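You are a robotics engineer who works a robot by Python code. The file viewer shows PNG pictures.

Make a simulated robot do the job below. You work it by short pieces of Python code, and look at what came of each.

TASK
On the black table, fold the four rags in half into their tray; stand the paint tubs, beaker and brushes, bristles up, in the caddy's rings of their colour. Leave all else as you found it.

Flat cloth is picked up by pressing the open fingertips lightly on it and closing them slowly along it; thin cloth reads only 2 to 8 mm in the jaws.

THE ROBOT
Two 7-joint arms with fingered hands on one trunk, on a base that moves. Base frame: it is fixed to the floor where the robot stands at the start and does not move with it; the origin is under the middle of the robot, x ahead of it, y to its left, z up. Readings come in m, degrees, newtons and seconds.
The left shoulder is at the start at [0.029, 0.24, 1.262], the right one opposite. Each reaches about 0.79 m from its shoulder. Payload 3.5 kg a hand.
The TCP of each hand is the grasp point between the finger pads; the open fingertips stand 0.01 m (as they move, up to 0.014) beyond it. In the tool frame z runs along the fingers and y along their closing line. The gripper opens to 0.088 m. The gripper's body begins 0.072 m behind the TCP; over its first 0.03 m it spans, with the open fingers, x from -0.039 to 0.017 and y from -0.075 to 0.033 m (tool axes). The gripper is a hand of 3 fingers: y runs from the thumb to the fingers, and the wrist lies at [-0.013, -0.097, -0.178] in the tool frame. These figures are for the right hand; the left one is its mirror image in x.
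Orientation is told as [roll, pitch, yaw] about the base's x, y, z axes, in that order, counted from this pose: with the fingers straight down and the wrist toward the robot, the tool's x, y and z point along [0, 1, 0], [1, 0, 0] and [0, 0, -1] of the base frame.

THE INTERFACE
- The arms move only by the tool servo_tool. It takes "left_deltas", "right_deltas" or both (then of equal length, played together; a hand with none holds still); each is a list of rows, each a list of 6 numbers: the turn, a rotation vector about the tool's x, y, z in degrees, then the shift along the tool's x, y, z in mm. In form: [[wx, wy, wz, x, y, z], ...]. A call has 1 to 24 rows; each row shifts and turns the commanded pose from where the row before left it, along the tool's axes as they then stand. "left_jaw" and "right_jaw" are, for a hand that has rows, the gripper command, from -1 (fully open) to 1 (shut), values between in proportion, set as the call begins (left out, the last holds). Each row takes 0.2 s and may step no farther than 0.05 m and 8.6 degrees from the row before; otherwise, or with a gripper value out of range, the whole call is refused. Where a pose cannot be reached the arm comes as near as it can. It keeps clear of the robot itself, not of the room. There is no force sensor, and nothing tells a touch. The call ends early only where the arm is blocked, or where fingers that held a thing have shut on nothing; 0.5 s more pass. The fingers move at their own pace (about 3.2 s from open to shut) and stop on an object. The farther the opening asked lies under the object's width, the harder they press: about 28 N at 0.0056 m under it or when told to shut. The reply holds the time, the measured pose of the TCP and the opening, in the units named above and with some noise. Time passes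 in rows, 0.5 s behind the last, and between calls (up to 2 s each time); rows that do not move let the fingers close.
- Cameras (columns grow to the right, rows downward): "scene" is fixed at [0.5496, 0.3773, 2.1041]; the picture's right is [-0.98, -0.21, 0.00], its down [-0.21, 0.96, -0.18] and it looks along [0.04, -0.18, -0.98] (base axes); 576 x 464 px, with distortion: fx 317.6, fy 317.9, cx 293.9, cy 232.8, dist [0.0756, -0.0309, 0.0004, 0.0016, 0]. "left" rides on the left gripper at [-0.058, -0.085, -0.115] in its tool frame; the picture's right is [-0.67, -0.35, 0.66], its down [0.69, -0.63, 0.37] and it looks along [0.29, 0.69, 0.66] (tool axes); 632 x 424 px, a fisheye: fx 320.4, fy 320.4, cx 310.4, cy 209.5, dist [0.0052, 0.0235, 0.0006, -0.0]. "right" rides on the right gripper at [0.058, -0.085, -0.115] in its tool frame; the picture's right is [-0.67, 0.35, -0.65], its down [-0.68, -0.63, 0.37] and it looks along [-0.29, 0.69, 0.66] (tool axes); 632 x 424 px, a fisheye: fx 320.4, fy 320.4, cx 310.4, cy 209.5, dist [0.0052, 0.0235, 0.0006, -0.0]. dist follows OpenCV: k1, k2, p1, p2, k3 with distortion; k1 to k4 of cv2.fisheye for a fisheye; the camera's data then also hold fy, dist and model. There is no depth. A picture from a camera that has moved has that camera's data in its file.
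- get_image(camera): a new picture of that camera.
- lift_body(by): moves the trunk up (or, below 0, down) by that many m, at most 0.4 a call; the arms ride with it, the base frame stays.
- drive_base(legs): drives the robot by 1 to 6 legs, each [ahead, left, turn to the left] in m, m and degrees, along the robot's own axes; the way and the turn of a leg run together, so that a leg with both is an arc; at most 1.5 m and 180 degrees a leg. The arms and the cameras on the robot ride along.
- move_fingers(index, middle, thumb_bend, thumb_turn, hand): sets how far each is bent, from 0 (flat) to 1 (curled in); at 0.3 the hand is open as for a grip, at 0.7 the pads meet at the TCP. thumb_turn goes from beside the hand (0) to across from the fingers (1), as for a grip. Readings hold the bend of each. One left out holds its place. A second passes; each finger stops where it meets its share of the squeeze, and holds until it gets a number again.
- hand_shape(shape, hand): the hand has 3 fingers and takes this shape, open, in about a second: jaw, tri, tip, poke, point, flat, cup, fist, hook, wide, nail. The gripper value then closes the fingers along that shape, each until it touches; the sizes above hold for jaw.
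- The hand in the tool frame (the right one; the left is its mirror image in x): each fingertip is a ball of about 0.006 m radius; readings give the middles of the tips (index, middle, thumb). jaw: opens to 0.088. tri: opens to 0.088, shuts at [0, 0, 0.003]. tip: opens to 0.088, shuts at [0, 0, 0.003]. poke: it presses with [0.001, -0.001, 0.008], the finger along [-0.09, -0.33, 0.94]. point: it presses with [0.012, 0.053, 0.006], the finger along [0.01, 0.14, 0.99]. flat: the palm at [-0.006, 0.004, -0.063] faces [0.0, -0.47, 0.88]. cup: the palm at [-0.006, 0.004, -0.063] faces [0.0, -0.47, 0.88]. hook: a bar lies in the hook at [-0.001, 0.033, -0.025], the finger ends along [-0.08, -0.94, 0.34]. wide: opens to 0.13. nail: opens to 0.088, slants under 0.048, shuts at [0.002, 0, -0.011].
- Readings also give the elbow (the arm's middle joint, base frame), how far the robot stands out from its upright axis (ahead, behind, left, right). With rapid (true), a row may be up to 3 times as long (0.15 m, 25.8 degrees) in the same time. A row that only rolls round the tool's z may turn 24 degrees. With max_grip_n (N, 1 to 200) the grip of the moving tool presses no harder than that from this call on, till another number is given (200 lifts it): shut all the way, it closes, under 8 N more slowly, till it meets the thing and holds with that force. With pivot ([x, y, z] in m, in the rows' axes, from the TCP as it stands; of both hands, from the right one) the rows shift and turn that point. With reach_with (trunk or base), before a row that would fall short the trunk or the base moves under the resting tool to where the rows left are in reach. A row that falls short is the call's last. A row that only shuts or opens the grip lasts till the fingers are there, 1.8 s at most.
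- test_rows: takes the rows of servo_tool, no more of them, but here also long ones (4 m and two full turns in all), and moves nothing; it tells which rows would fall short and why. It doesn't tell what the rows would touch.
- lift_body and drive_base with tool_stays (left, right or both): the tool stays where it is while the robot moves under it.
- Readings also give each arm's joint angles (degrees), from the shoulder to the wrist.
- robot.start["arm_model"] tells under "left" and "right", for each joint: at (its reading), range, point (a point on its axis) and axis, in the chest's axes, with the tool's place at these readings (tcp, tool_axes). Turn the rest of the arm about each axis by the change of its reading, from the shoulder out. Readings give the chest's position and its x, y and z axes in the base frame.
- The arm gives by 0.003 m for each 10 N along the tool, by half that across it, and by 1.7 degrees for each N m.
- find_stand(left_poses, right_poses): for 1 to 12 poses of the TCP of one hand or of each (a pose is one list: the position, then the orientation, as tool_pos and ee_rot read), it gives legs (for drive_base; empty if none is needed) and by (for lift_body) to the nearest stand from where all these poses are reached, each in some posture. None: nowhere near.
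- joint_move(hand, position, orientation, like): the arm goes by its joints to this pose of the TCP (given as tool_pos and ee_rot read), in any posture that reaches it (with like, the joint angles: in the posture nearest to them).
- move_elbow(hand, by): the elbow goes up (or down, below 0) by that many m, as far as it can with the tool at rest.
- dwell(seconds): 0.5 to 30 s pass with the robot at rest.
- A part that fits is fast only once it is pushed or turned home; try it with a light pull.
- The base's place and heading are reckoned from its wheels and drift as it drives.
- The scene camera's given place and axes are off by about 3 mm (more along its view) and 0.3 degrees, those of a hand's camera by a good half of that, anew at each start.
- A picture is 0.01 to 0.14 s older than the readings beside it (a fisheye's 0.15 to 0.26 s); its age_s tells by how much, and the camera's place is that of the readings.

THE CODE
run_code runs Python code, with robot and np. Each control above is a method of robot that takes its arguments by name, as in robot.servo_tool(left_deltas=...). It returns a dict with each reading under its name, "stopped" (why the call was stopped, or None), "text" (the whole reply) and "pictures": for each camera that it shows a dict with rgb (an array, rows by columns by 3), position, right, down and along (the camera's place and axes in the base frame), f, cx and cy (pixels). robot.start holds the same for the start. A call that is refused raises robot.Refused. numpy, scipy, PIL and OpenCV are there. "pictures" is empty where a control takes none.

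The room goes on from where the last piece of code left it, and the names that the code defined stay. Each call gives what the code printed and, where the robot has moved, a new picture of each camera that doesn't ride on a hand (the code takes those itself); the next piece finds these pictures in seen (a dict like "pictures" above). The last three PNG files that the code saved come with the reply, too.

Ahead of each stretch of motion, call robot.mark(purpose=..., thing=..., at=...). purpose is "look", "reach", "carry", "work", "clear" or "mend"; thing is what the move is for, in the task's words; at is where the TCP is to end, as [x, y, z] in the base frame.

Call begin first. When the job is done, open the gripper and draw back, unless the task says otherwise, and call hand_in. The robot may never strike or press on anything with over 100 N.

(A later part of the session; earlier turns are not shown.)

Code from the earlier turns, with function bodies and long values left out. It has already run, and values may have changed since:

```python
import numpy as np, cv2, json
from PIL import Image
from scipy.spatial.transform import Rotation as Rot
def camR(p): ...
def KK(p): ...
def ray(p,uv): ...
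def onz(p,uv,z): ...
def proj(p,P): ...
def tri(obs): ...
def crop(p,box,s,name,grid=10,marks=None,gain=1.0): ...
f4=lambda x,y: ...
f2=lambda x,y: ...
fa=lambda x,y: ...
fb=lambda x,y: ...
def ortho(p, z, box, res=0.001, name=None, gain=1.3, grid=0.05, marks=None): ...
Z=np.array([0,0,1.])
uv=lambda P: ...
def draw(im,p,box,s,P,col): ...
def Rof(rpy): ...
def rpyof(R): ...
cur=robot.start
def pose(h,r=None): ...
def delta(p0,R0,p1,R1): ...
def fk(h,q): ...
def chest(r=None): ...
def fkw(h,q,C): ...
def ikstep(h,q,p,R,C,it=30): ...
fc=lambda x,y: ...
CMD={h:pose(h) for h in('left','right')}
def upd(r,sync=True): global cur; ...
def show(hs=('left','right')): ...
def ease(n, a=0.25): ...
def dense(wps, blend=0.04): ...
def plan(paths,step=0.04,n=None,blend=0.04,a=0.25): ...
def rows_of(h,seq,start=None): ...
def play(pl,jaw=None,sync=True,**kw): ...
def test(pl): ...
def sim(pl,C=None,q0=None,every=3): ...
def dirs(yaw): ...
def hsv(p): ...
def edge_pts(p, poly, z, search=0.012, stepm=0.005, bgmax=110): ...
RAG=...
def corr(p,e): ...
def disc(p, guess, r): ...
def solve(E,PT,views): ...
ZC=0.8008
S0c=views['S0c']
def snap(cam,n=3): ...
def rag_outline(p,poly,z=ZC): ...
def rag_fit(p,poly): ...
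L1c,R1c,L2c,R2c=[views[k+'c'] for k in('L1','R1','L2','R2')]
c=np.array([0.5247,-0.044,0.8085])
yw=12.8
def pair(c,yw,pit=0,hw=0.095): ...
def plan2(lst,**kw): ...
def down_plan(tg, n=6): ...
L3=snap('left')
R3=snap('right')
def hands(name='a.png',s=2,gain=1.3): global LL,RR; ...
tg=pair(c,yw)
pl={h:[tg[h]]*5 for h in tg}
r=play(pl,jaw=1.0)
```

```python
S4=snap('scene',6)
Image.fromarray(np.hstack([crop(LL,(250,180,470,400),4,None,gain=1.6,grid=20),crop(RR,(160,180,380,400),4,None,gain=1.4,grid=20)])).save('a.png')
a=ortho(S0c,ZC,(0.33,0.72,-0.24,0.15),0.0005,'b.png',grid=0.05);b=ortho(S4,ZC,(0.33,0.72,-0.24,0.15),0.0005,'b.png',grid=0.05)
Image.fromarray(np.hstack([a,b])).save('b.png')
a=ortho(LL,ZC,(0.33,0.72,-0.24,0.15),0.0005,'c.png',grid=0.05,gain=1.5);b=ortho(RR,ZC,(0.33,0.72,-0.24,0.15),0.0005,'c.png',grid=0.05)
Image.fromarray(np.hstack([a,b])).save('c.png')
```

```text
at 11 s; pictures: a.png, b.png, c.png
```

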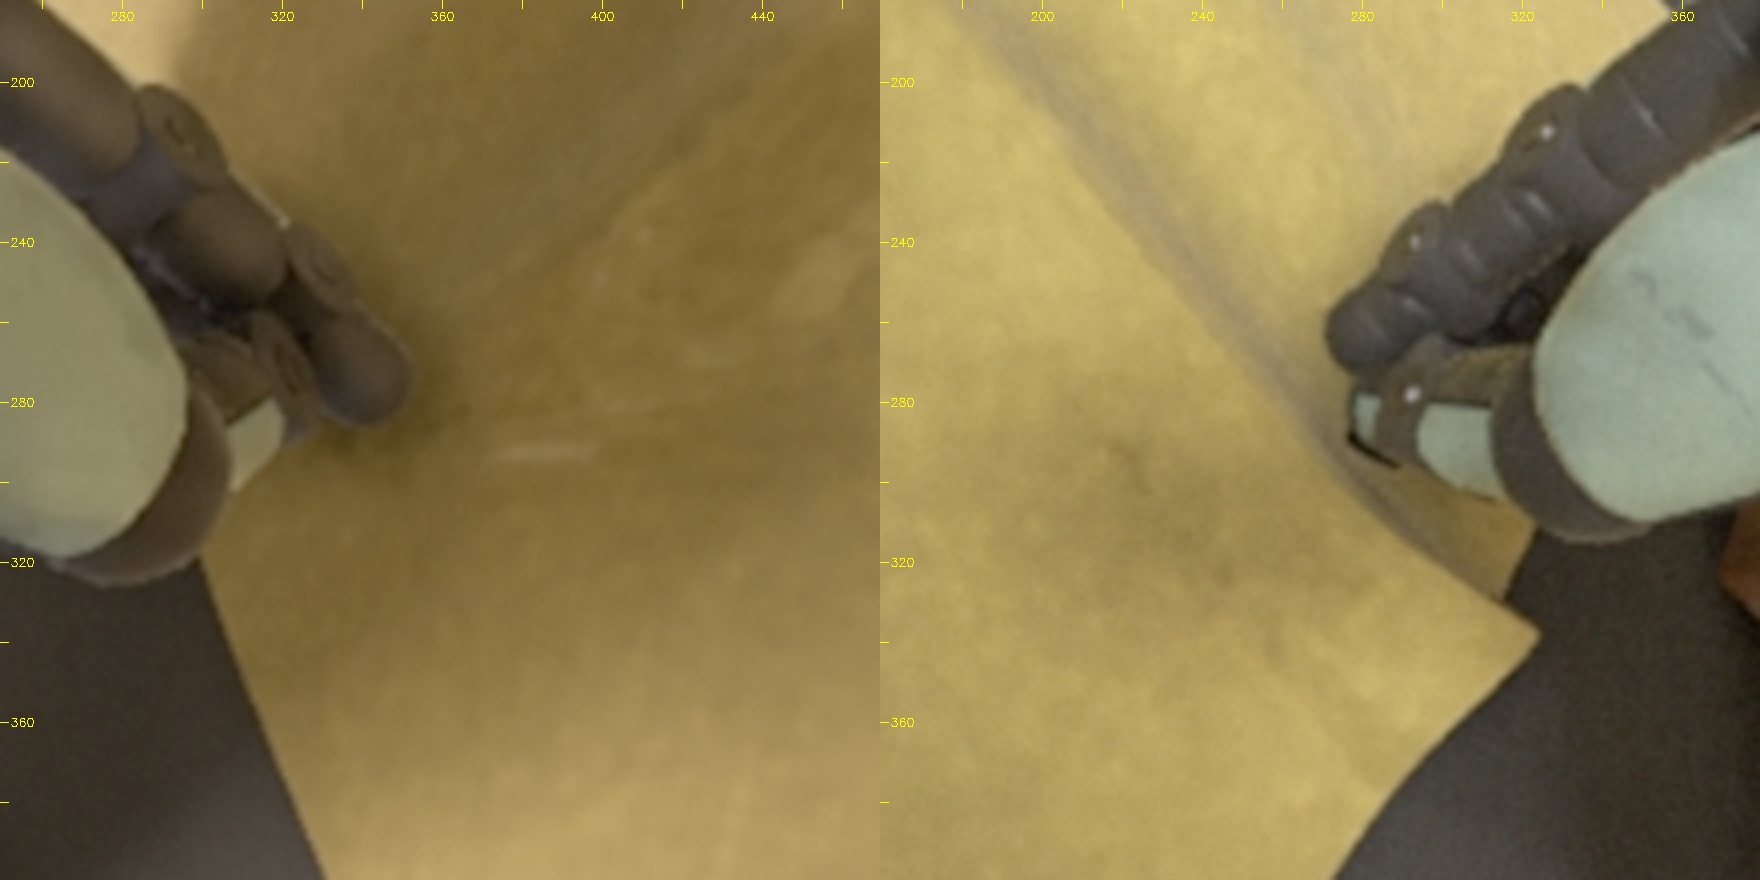

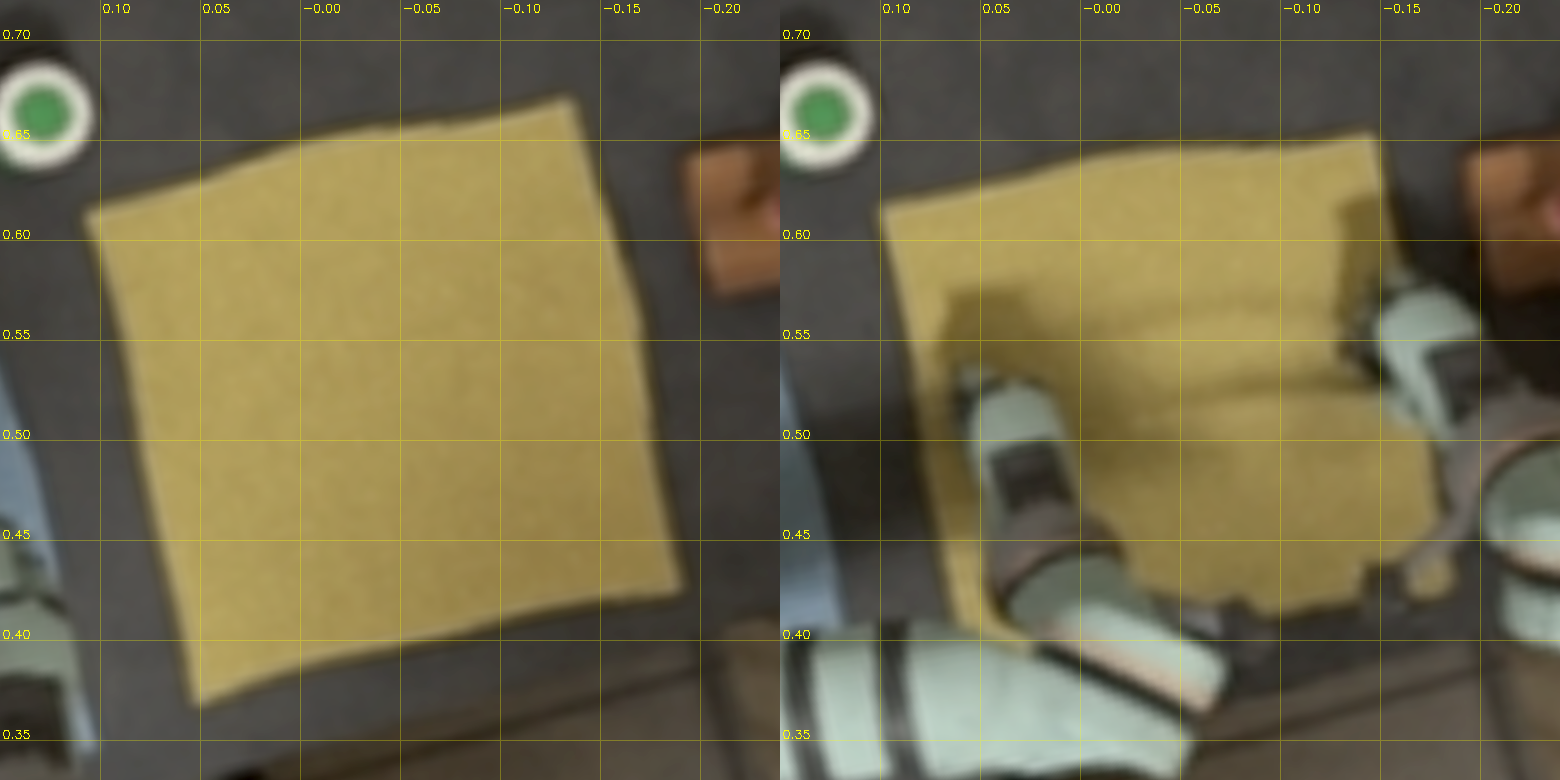

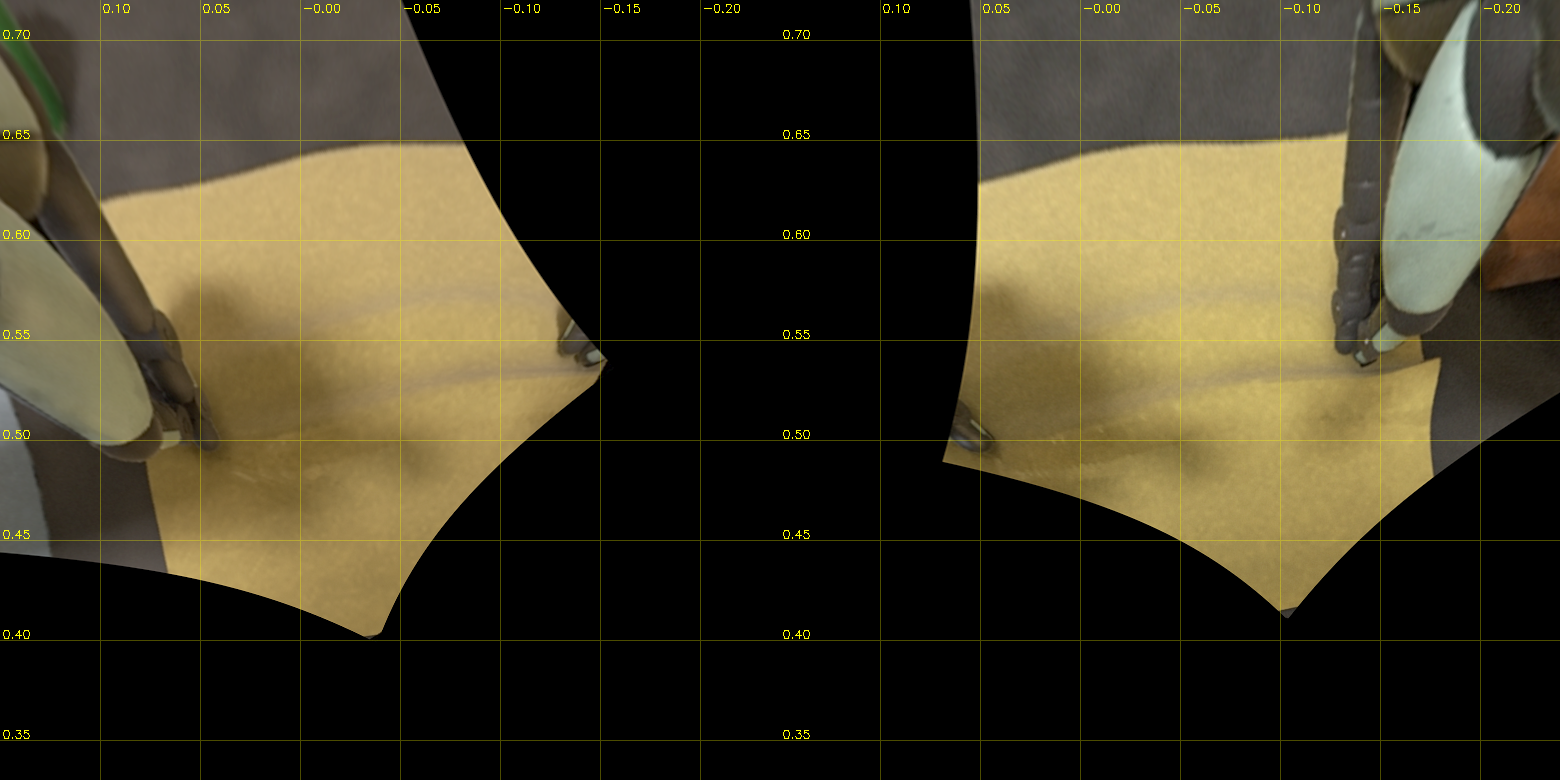

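```python
robot.mark(purpose='mend',thing='yellow rag',at=[0.527,-0.044,0.808])
c[2]=0.832
pl=plan2([pair(c,11.0,pit=-1.0)],n=4)
pl={h:pl[h]+[pl[h][-1]]*10 for h in pl}
r=play(pl,jaw=-1.0);show()
print(cur['left_fingertips'],cur['right_fingertips'],cur['left_bend'],cur['right_bend'])
hands()
S4=snap('scene',6)
bx=(0.33,0.72,-0.24,0.15)
a=ortho(S4,ZC,bx,0.0006,'b.png',grid=0.05);b=ortho(LL,ZC,bx,0.0006,'b.png',grid=0.05,gain=1.5);d=ortho(RR,ZC,bx,0.0006,'b.png',grid=0.05)
Image.fromarray(np.hstack([a,b,d])).save('b.png')
```

```text
left meas-cmd mm [-0.0731 -0.5546 -0.6   ] deg [-0.2  0.1 -0.1]
right meas-cmd mm [ 1.2731  0.4546 -1.7   ] deg [-0.2  0.4  0.2]
left [0.5065, 0.0487, 0.8314] [-0.2, -0.9, 10.9] gap 0.0825 elb [0.349, 0.31, 0.918] q [64.9, 29.5, -50.4, 114.9, 77.7, -141.2, 135.2]
right [0.5441, -0.1368, 0.8303] [-0.1, -0.6, 11.2] gap 0.0857 elb [0.306, -0.405, 0.929] q [55.6, 46.9, -38.3, 115.9, 68.5, -102.6, 82.0]
t 13.8 base [-0.0007, 0.0043, 0.2] chest [0.0446, -0.0005, 1.074] pitch 13.7 [-0.156, 0.298] [0.61, 0.23, 0.37, 0.48]
[[-0.0049, 0.0488, 0.0021], [0.0093, 0.051, 0.0033], [-0.001, -0.049, 0.0009]] [[0.0045, 0.0488, 0.0018], [-0.009, 0.0504, 0.0032], [0.0002, -0.0509, 0.0004]] [0.3, 0.3, 0.35, 0.97] [0.31, 0.3, 0.3, 0.97]
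at 14 s; pictures: scene, a.png, b.png
```

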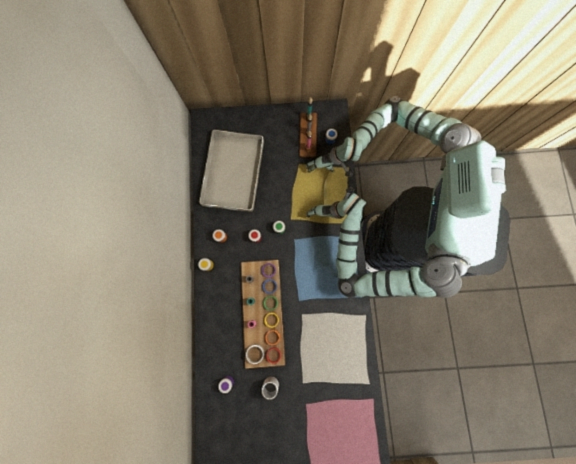

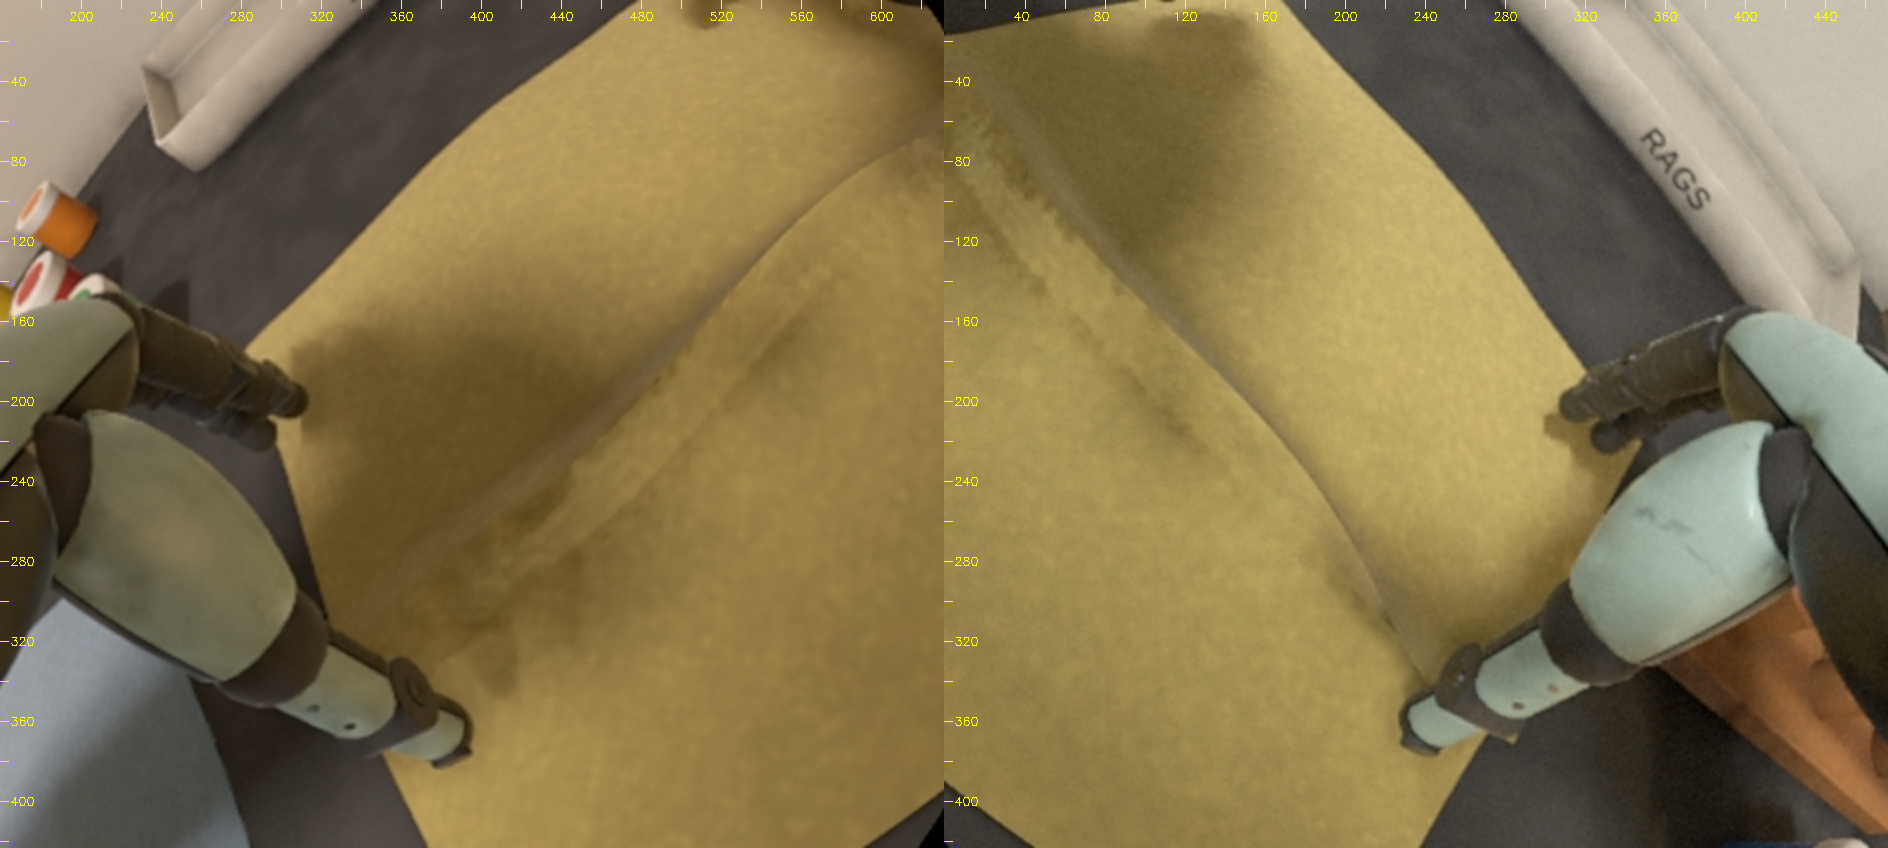

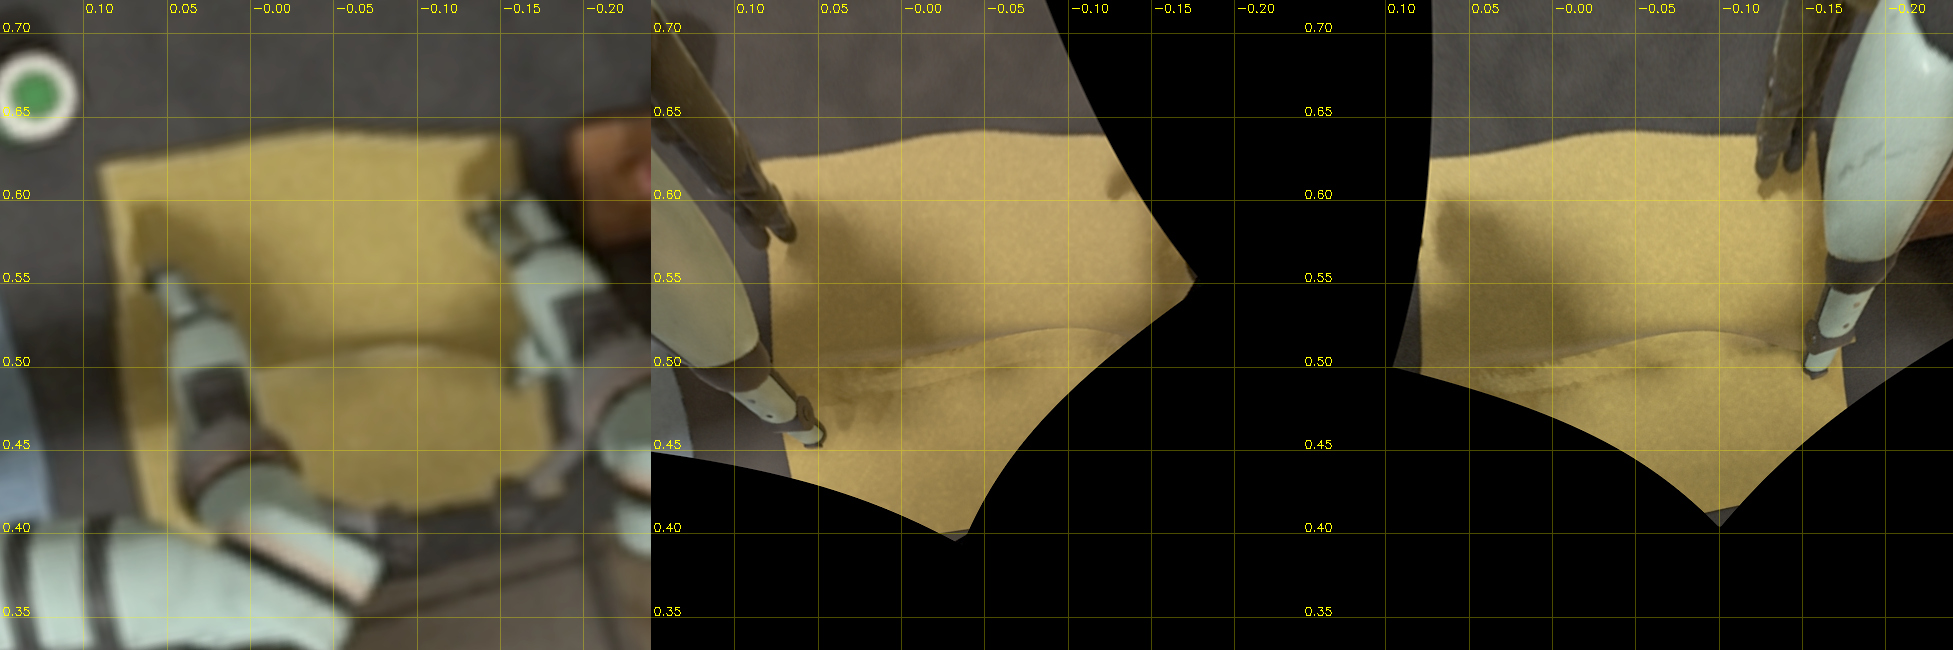

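```python
Rg=Rof([0,-1.4,7.5])
tg={'left':(np.array([0.506,0.046,0.807]),Rg),'right':(np.array([0.531,-0.139,0.807]),Rg)}
r=play(down_plan(tg,5));show()
def fing(): print('L',cur['left_fingertips'],cur['left_bend'],cur['left_finger_gap'],'\nR',cur['right_fingertips'],cur['right_bend'],cur['right_finger_gap'])
fing()
def hold(n,hs=('left','right')): return {h:[CMD[h]]*n for h in hs}
r=play(hold(5),jaw=1.0);print(cur['t'],cur['left_tool_pos'],cur['right_tool_pos']);fing()
hands()
```

```text
left meas-cmd mm [0.3 0.  2.3] deg [-0.   0.2  0.3]
right meas-cmd mm [1.2 0.6 2.2] deg [-0.3  0.4  0.2]
left [0.5063, 0.046, 0.8093] [0.0, -1.2, 7.8] gap 0.0834 elb [0.341, 0.315, 0.909] q [62.8, 29.9, -52.5, 113.8, 69.4, -132.3, 127.0]
right [0.5322, -0.1384, 0.8092] [-0.2, -1.0, 7.7] gap 0.0858 elb [0.2949, -0.405, 0.915] q [52.4, 46.0, -39.7, 117.6, 63.8, -103.5, 86.7]
t 15.3 base [-0.0006, 0.0043, 0.2] chest [0.0432, -0.0002, 1.0743] pitch 13.6 [-0.156, 0.298] [0.6, 0.23, 0.38, 0.48]
L [[-0.0049, 0.0488, 0.0021], [0.0093, 0.051, 0.0033], [-0.0002, -0.0496, 0.0021]] [0.3, 0.3, 0.33, 0.97] 0.0834 
R [[0.0045, 0.0488, 0.0018], [-0.009, 0.0504, 0.0032], [0.0002, -0.0489, 0.0023]] [0.31, 0.3, 0.33, 0.97] 0.0858
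left meas-cmd mm [ 0.  -0.3  2.8] deg [-0.2 -0.   0.1]
right meas-cmd mm [2.1 1.4 3.5] deg [-0.2 -0.1  0.2]
20.0 [0.506, 0.0457, 0.8098] [0.5331, -0.1376, 0.8105]
L [[-0.0049, -0.0018, 0.0016], [0.0092, 0.0032, 0.0005], [-0.0007, -0.0095, 0.001]] [0.72, 0.72, 0.65, 1.0] 0.0016 
R [[0.0044, -0.0098, -0.0023], [-0.0084, -0.0072, -0.0007], [-0.001, -0.0202, 0.0022]] [0.75, 0.75, 0.6, 1.0] 0.0
at 20 s; pictures: scene, a.png
```

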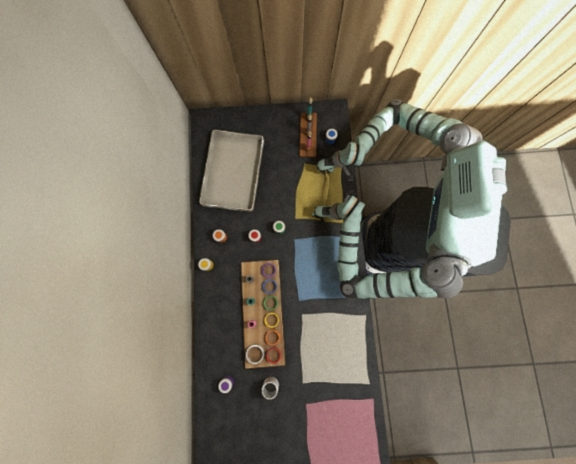

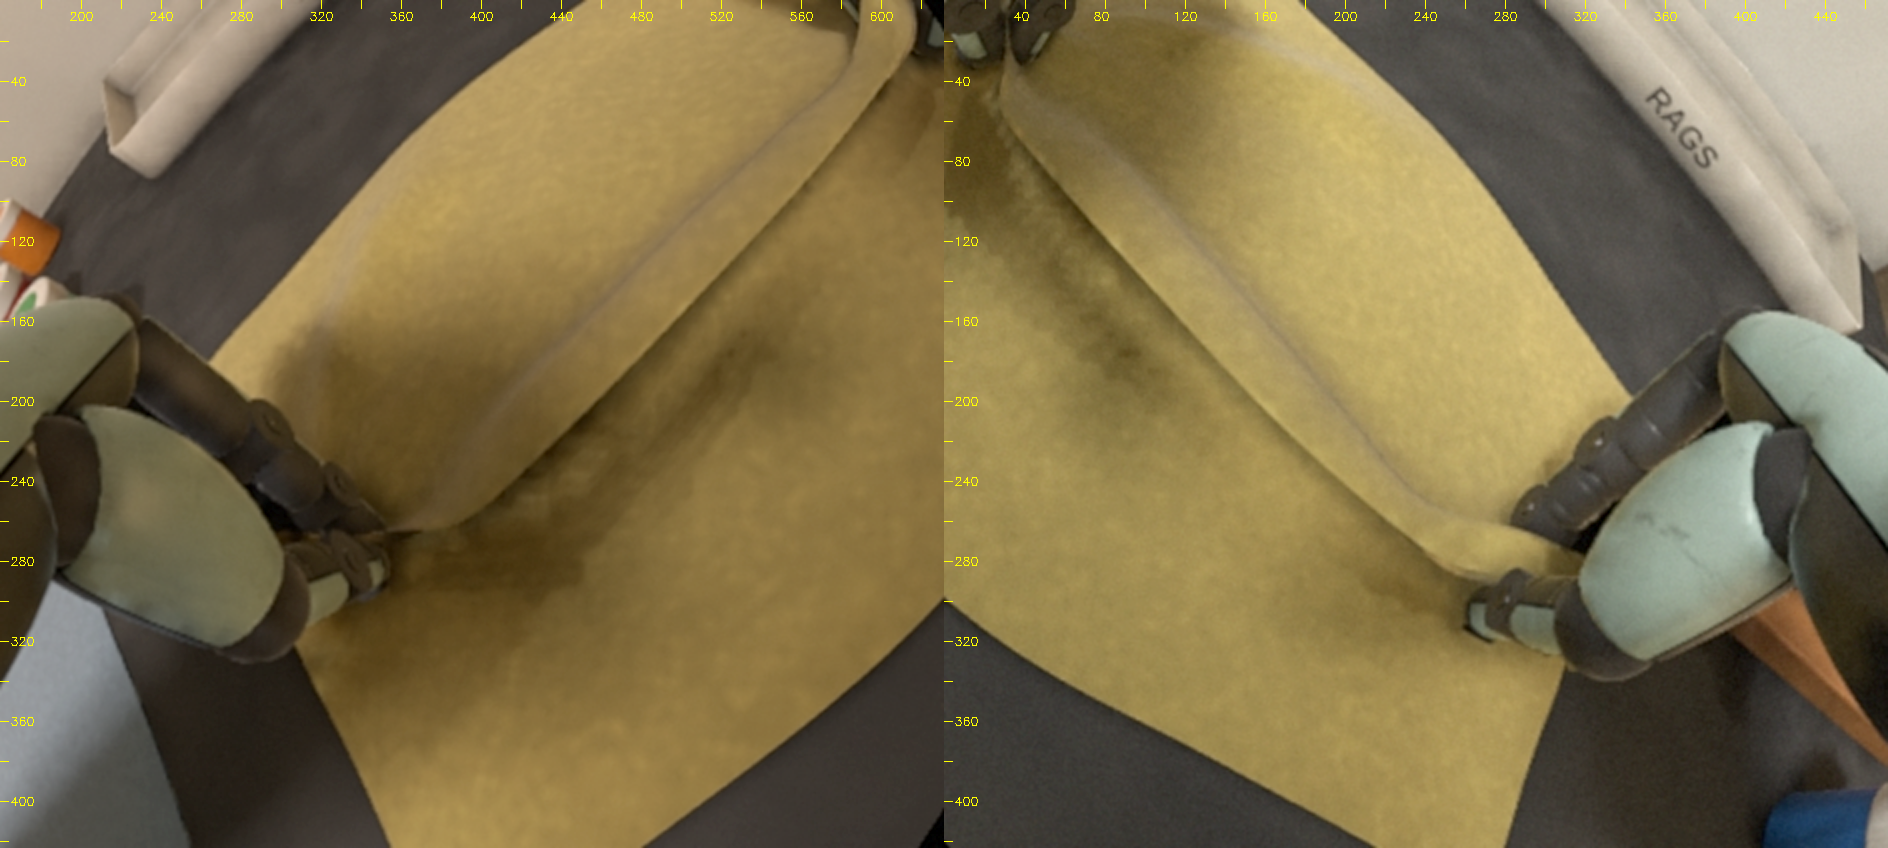

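```python
S4=snap('scene',6)
a=ortho(S4,ZC,bx,0.0006,'b.png',grid=0.05);b=ortho(LL,ZC,bx,0.0006,'b.png',grid=0.05,gain=1.5);d=ortho(RR,ZC,bx,0.0006,'b.png',grid=0.05)
Image.fromarray(np.hstack([a,b,d])).save('b.png')
Image.fromarray(np.hstack([crop(LL,(270,200,430,360),5,None,gain=1.8,grid=20),crop(RR,(200,200,360,360),5,None,gain=1.4,grid=20)])).save('a.png')
for h in('left','right'):
    p,R=pose(h);print(h,np.array(cur[h+'_fingertips'])@R.T+p)
```

```text
left [[0.5049 0.0406 0.8082]
 [0.508  0.0552 0.8093]
 [0.4967 0.0437 0.8086]]
right [[ 0.5227 -0.1346  0.8125]
 [ 0.5271 -0.1469  0.811 ]
 [ 0.5133 -0.1413  0.8078]]
at 20 s; pictures: b.png, a.png
```

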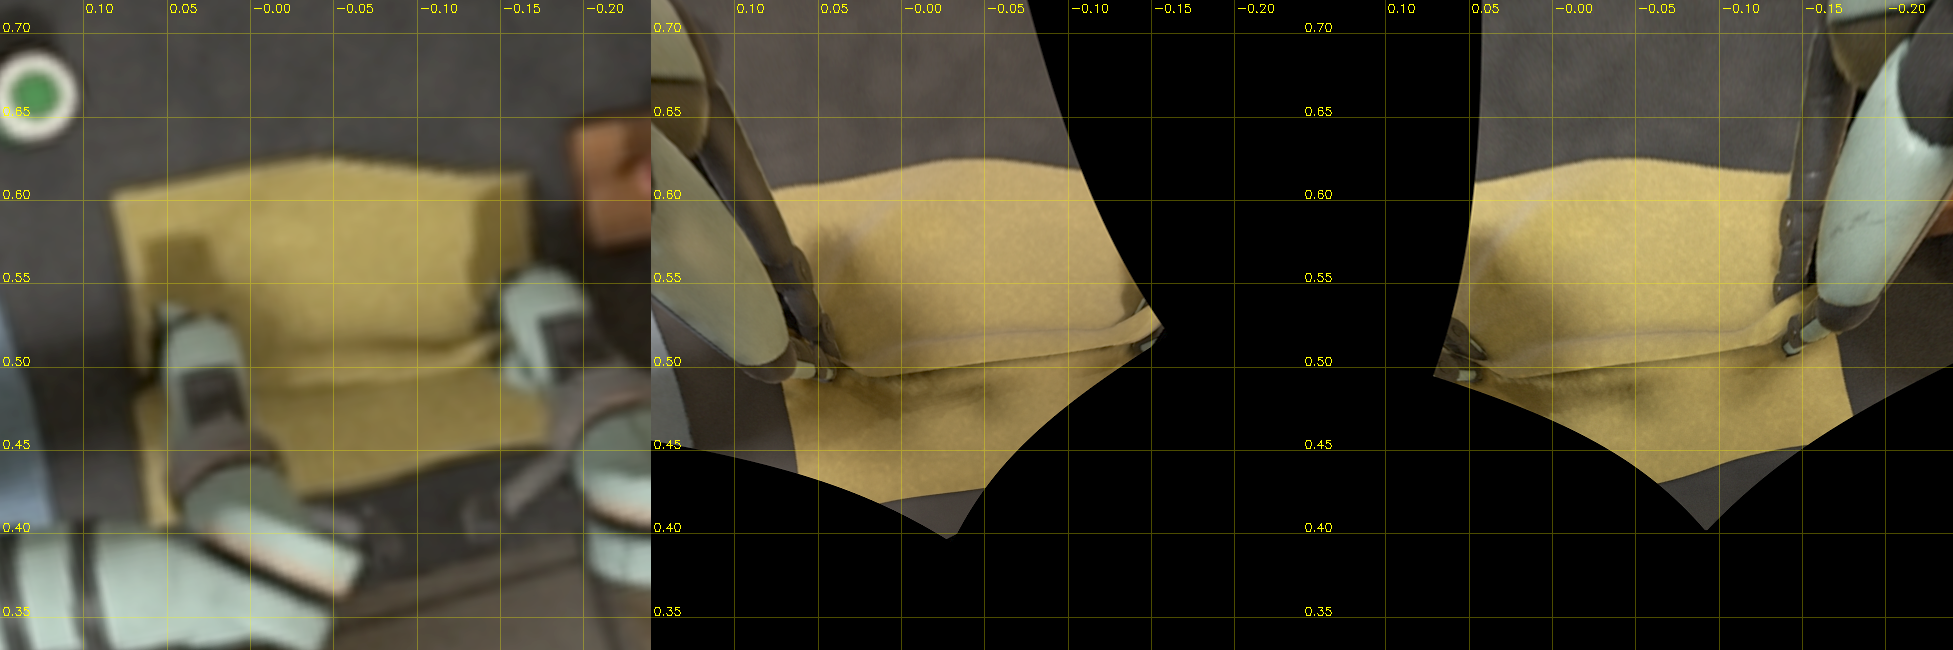

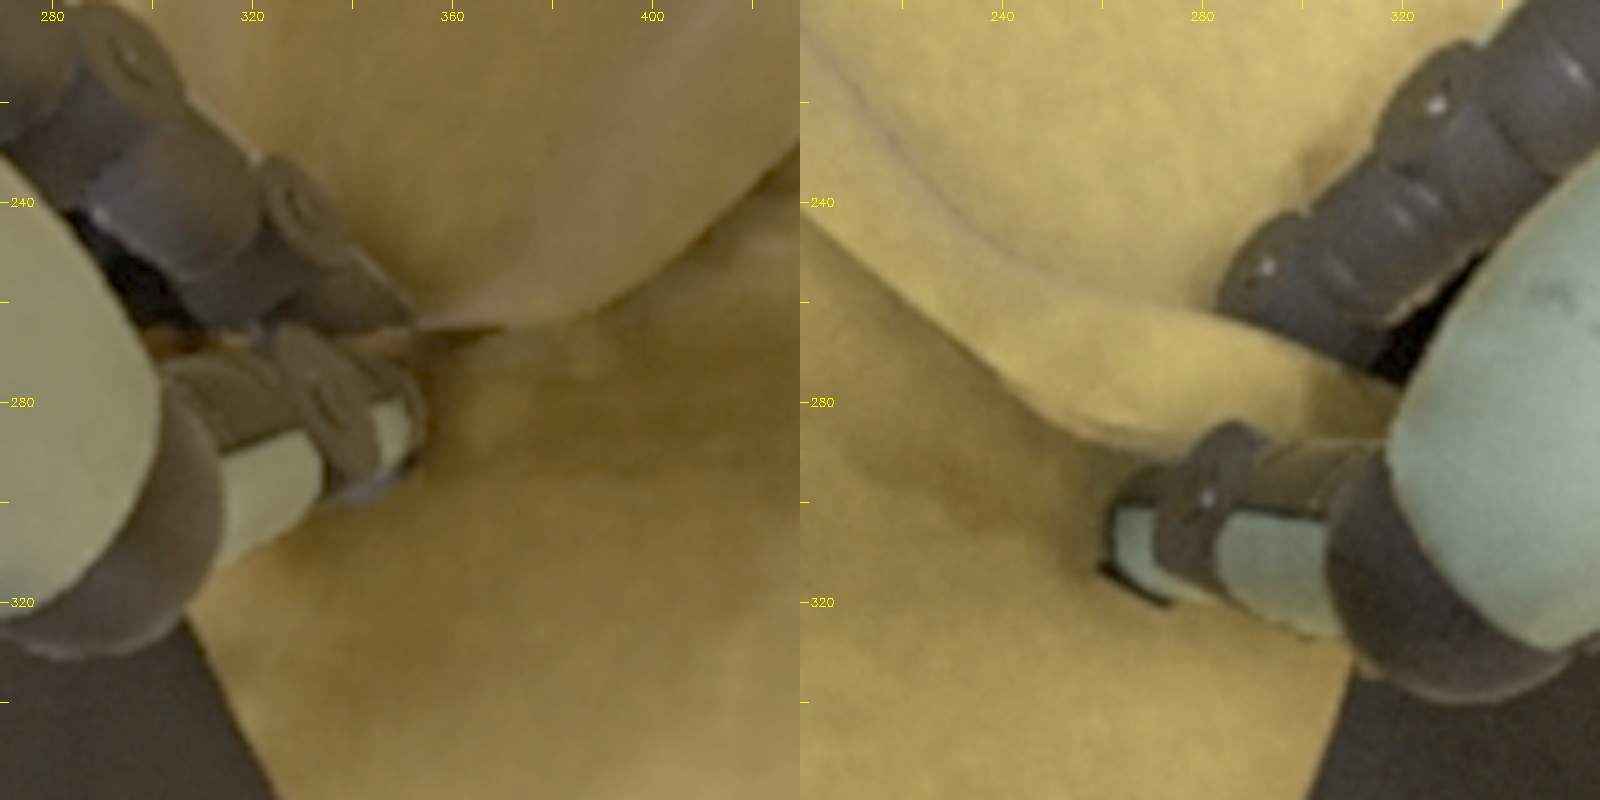

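```python
import matplotlib
matplotlib.use('Agg')
import matplotlib.pyplot as plt
fig,ax=plt.subplots(4,1,figsize=(14,12))
poly=RAG['yellow']
for k,p in (('L1',L1c),('R1',R1c),('L2',L2c),('R2',R2c),('L3',L3),('R3',R3)):
    e=edge_pts(p,poly,ZC,stepm=0.001);W=onz(p,e[:,2:],ZC)[:,:2];i=e[:,0].astype(int);a=poly[i];b=poly[(i+1)%4]
    L=np.linalg.norm(b-a,axis=1);d=(b-a)/L[:,None];t=((W-a)*d).sum(1);nn=(W-a)[:,0]*d[:,1]-(W-a)[:,1]*d[:,0]
    for s in range(4): ax[s].plot(t[i==s]*1000,nn[i==s]*1000,'.',ms=3,label=k)
for s in range(4): ax[s].grid();ax[s].set_xlim(0,255)
ax[0].legend();plt.tight_layout();plt.savefig('a.png',dpi=100)
```

```text
Traceback (most recent call last):
  File "code22", line 2, in <module>
    import matplotlib
ModuleNotFoundError: No module named 'matplotlib'
at 20 s; pictures: none, as the robot has not moved
```

```python
img=np.full((1200,1560,3),255,np.uint8)
for t in range(0,260,10): cv2.line(img,(t*6,0),(t*6,1200),(220,220,220),1);cv2.putText(img,str(t),(t*6,12),0,.4,(0,0,0),1)
poly=RAG['yellow']
for (k,p),col in zip((('L1',L1c),('R1',R1c),('L2',L2c),('R2',R2c),('L3',L3),('R3',R3)),[(255,0,0),(0,160,0),(0,0,255),(200,0,200),(0,0,0),(255,140,0)]):
    e=edge_pts(p,poly,ZC,stepm=0.001);W=onz(p,e[:,2:],ZC)[:,:2];i=e[:,0].astype(int);a=poly[i];b=poly[(i+1)%4]
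    L=np.linalg.norm(b-a,axis=1);d=(b-a)/L[:,None];t=((W-a)*d).sum(1);nn=(W-a)[:,0]*d[:,1]-(W-a)[:,1]*d[:,0]
    for tt,n_,s in zip(t,nn,i): cv2.circle(img,(int(tt*6000),int(180+300*s-n_*16000)),1,col,-1)
Image.fromarray(img).save('a.png')
```

```text
at 20 s; pictures: a.png
```

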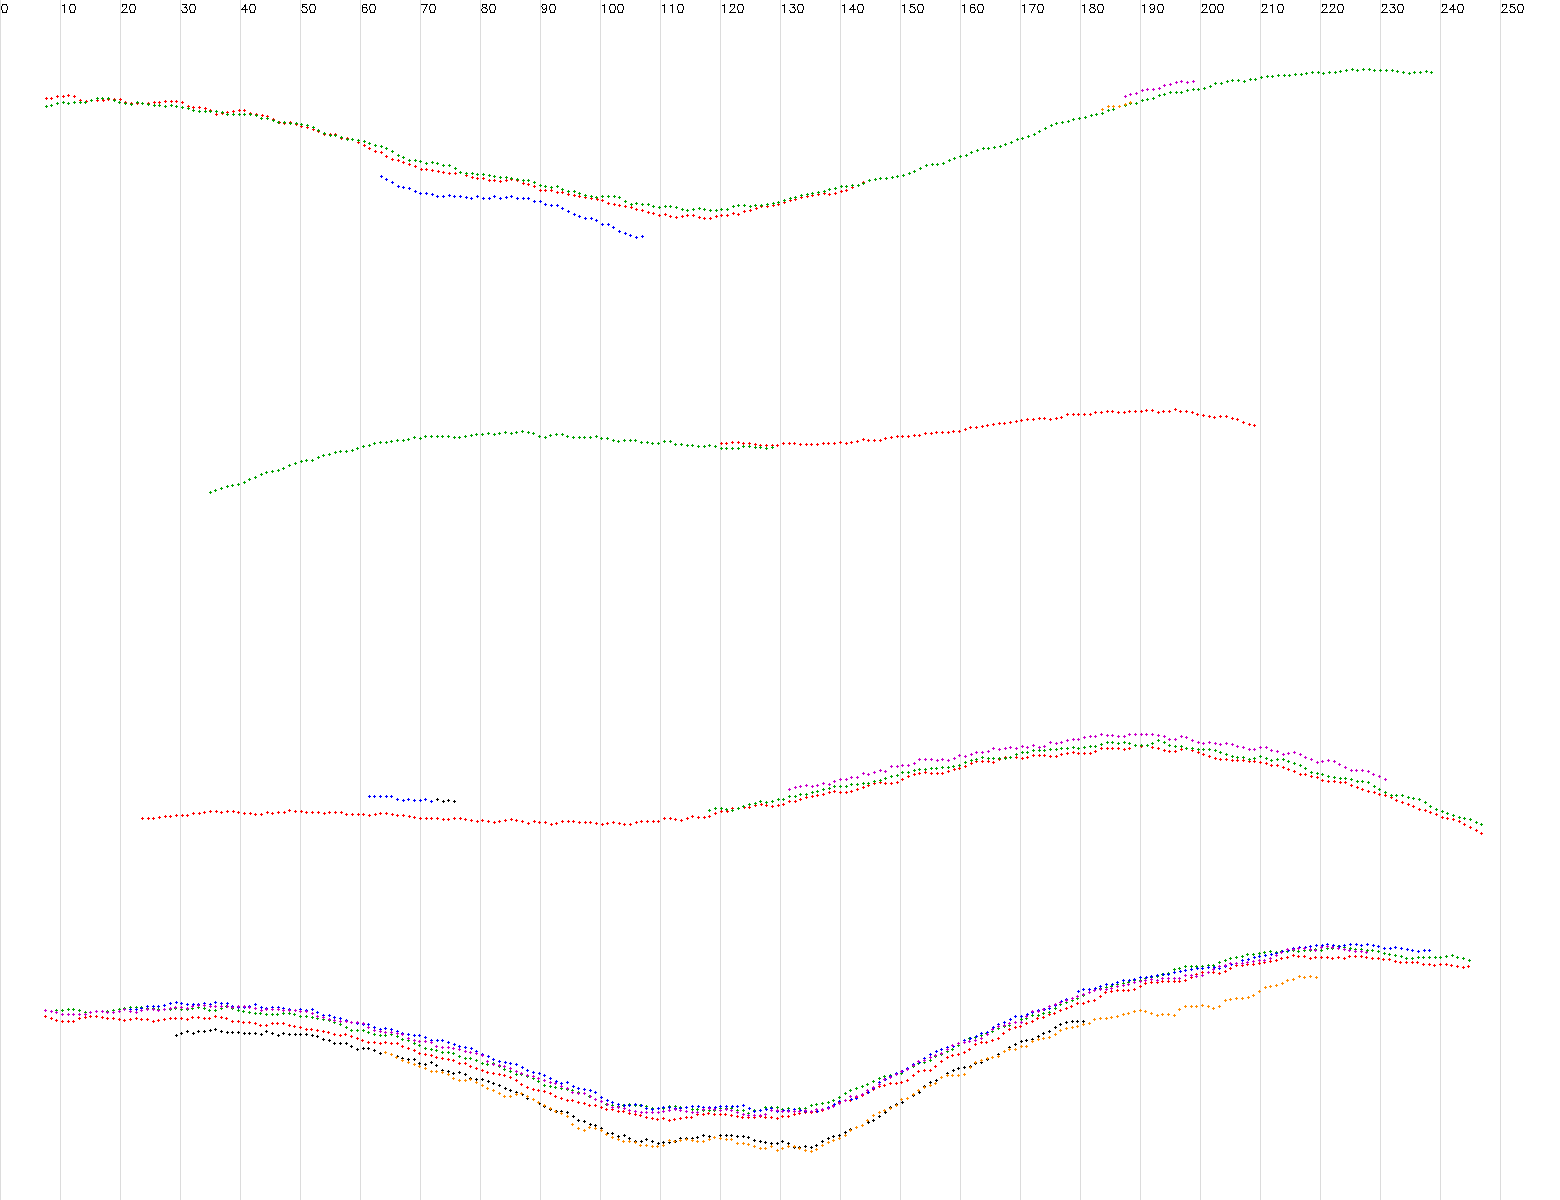

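```python
def Rz(a): return Rot.from_euler('z',a,degrees=True).as_matrix()
def chest_at(b,r=None,dz=0):
    r=r or cur;b0=r['robot x, y, heading'];C=chest(r);R=Rz(b[2]-b0[2])
    return R@(C[0]-np.array([b0[0],b0[1],0]))+np.array([b[0],b[1],0]),R@C[1]
def segd(p,a,b):
    t=np.clip((p-a)@(b-a)/((b-a)@(b-a)),0,1);return np.linalg.norm(p-a-t*(b-a))
BR=np.array([[0.614,-0.221],[0.626,-0.289],[0.638,-0.358]])
def clear_br(pts,tcp):
    m=9
    for b in BR:
        for z in (0.966,0.93,0.89):
            p=np.r_[b,z];m=min(m,segd(p,pts[1],pts[3])-.045,segd(p,pts[3],pts[5])-.04,np.linalg.norm(p-pts[5])-.065,segd(p,pts[5],tcp)-.04)
    return m-0.008
TC=np.array([0.904,-0.060,0.803]);TY=4.6
def tray(a,z,pit,b=0.012,yw=TY,hw=0.095):
    eu,ev=dirs(TY);return pair(TC+a*eu+b*ev+z*Z,yw,pit,hw)
def swivel(h,q,p,R,C,dz):
    q=np.array(q,float);z0=fkw(h,q,C)[2][3][2]
    for k in range(60):
        pp,RR_,pts,ax=fkw(h,q,C);J=np.r_[np.cross(ax,pp-pts).T,ax.T];n=np.linalg.svd(J)[2][-1]
        g=np.cross(ax[:3],pts[3]-pts[:3]).T@n[:3];need=z0+dz-pts[3][2]
        if abs(need)<.003 or abs(g[2])<.01:break
        q=q+np.degrees(n*np.clip(need/g[2],-.05,.05));q,e=ikstep(h,q,p,R,C)
    return q
def simseq(steps,q0=None,verbose=True,hs=('left','right')):
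    # steps: list of (label, base, poses in world) interpolated linearly
    q={h:np.array(q0[h] if q0 else cur[h+'_joint angles'],float) for h in hs}
    pb=np.array(cur['robot x, y, heading']);pp={h:CMD[h] for h in hs}
    for lab,b,ps in steps:
        b=np.array(b,float);worst={h:[9,0,9,9] for h in hs}
        F={h:dense([pp[h],ps[h]])[0] for h in hs}
        for t in np.linspace(0,1,9)[1:]:
            C=chest_at(pb+(b-pb)*t)
            for h in hs:
                p,R=F[h](t);q[h],e=ikstep(h,q[h],p,R,C);pts=fkw(h,q[h],C)[2];w=worst[h]
                w[0]=min(w[0],clear_br(pts,p));w[1]=max(w[1],e);w[2]=min(w[2],pts[3][2]);w[3]=min(w[3],uv(pts[3])[1])
        if verbose:
            for h in hs:
                pts=fkw(h,q[h],C)[2];print(lab,h[0],'elb',pts[3].round(3),'wr',pts[5].round(3),'q',q[h].round(0),'brush %.3f err %.3f minz %.3f minv %.3f'%tuple(worst[h]))
        pb=b;pp=ps
    return q
b0=cur['robot x, y, heading']
for b in ([0.15,0.0,0],[0.14,0.05,-3],[0.17,-0.04,3]):
    print('--- base',b,'u',uv(np.array(b))[0].round(3))
    simseq([('lift',b0,pair([0.56,-0.03,0.97],5,-15)),('drive',b,pair([0.56+b[0],-0.03,0.97],5,-15)),('out',b,tray(0.08,0.125,-30)),('lay',b,tray(-0.03,0.02,-15))])
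```

```text
--- base [0.15, 0.0, 0] u 0.144
lift l elb [0.38  0.318 0.985] wr [0.412 0.065 1.117] q [  77.   34.  -42.  117.   80. -143.  125.] brush 0.241 err 0.000 minz 0.915 minv 0.194
lift r elb [ 0.345 -0.388  0.981] wr [ 0.43  -0.15   1.117] q [  68.   47.  -33.  120.   73. -117.   96.] brush 0.059 err 0.000 minz 0.920 minv -0.476
drive l elb [0.53  0.318 0.984] wr [0.562 0.065 1.117] q [  76.   35.  -42.  118.   81. -143.  125.] brush 0.238 err 0.000 minz 0.984 minv 0.150
drive r elb [ 0.498 -0.389  0.981] wr [ 0.58  -0.15   1.117] q [  69.   46.  -34.  120.   73. -117.   96.] brush 0.048 err 0.000 minz 0.981 minv -0.517
out l elb [0.554 0.196 1.038] wr [0.802 0.052 1.034] q [ 94.  17. -57.  36.  30. -54.  78.] brush 0.234 err 0.000 minz 0.979 minv 0.027
out r elb [ 0.55  -0.262  1.019] wr [ 0.819 -0.163  1.034] q [ 87.  26. -43.  40.  36. -41.  48.] brush 0.005 err 0.000 minz 0.971 minv -0.510
lay l elb [0.534 0.26  0.963] wr [0.725 0.046 0.97 ] q [ 77.  24. -54.  69.  40. -80.  89.] brush 0.216 err 0.000 minz 0.963 minv 0.041
lay r elb [ 0.508 -0.333  0.943] wr [ 0.743 -0.169  0.97 ] q [ 68.  34. -41.  73.  43. -67.  61.] brush -0.017 err 0.000 minz 0.943 minv -0.466
--- base [0.14, 0.05, -3] u 0.148
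lift l elb [0.38  0.318 0.985] wr [0.412 0.065 1.117] q [  77.   34.  -42.  117.   80. -143.  125.] brush 0.241 err 0.000 minz 0.915 minv 0.194
lift r elb [ 0.345 -0.388  0.981] wr [ 0.43  -0.15   1.117] q [  68.   47.  -33.  120.   73. -117.   96.] brush 0.059 err 0.000 minz 0.920 minv -0.476
drive l elb [0.544 0.324 0.992] wr [0.552 0.065 1.117] q [  80.   32.  -45.  115.   85. -149.  135.] brush 0.238 err 0.000 minz 0.985 minv 0.152
drive r elb [ 0.454 -0.373  0.979] wr [ 0.57  -0.149  1.117] q [  66.   49.  -30.  119.   72. -110.   87.] brush 0.048 err 0.000 minz 0.979 minv -0.489
out l elb [0.541 0.17  1.055] wr [0.802 0.052 1.034] q [100.   8. -62.  15.  32. -45.  76.] brush 0.234 err 0.000 minz 0.985 minv 0.006
out r elb [ 0.533 -0.187  1.05 ] wr [ 0.819 -0.163  1.034] q [ 94.  19. -38.  16.  50. -27.  19.] brush 0.004 err 0.000 minz 0.968 minv -0.479
lay l elb [0.542 0.267 0.976] wr [0.725 0.046 0.97 ] q [ 81.  21. -58.  62.  41. -80.  93.] brush 0.216 err 0.000 minz 0.976 minv 0.037
lay r elb [ 0.485 -0.295  0.948] wr [ 0.743 -0.169  0.97 ] q [ 69.  33. -39.  66.  46. -60.  50.] brush -0.038 err 0.000 minz 0.948 minv -0.423
--- base [0.17, -0.04, 3] u 0.151
lift l elb [0.38  0.318 0.985] wr [0.412 0.065 1.117] q [  77.   34.  -42.  117.   80. -143.  125.] brush 0.241 err 0.000 minz 0.915 minv 0.194
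lift r elb [ 0.345 -0.388  0.981] wr [ 0.43  -0.15   1.117] q [  68.   47.  -33.  120.   73. -117.   96.] brush 0.059 err 0.000 minz 0.920 minv -0.476
drive l elb [0.526 0.312 0.98 ] wr [0.582 0.065 1.117] q [  74.   37.  -39.  119.   77. -136.  116.] brush 0.238 err 0.000 minz 0.980 minv 0.145
drive r elb [ 0.545 -0.398  0.984] wr [ 0.6   -0.15   1.117] q [  71.   44.  -36.  120.   74. -123.  104.] brush 0.044 err 0.000 minz 0.982 minv -0.539
out l elb [0.56  0.207 1.021] wr [0.802 0.052 1.034] q [ 89.  21. -54.  48.  29. -58.  78.] brush 0.237 err 0.000 minz 0.975 minv 0.035
out r elb [ 0.576 -0.313  1.003] wr [ 0.819 -0.163  1.034] q [ 82.  31. -44.  56.  32. -52.  62.] brush -0.009 err 0.000 minz 0.974 minv -0.535
lay l elb [0.531 0.256 0.95 ] wr [0.725 0.046 0.97 ] q [ 73.  26. -51.  76.  40. -82.  86.] brush 0.216 err 0.000 minz 0.950 minv 0.045
lay r elb [ 0.538 -0.368  0.939] wr [ 0.743 -0.169  0.97 ] q [ 66.  36. -43.  82.  42. -74.  72.] brush -0.047 err 0.000 minz 0.939 minv -0.509
at 20 s; pictures: none, as the robot has not moved
```

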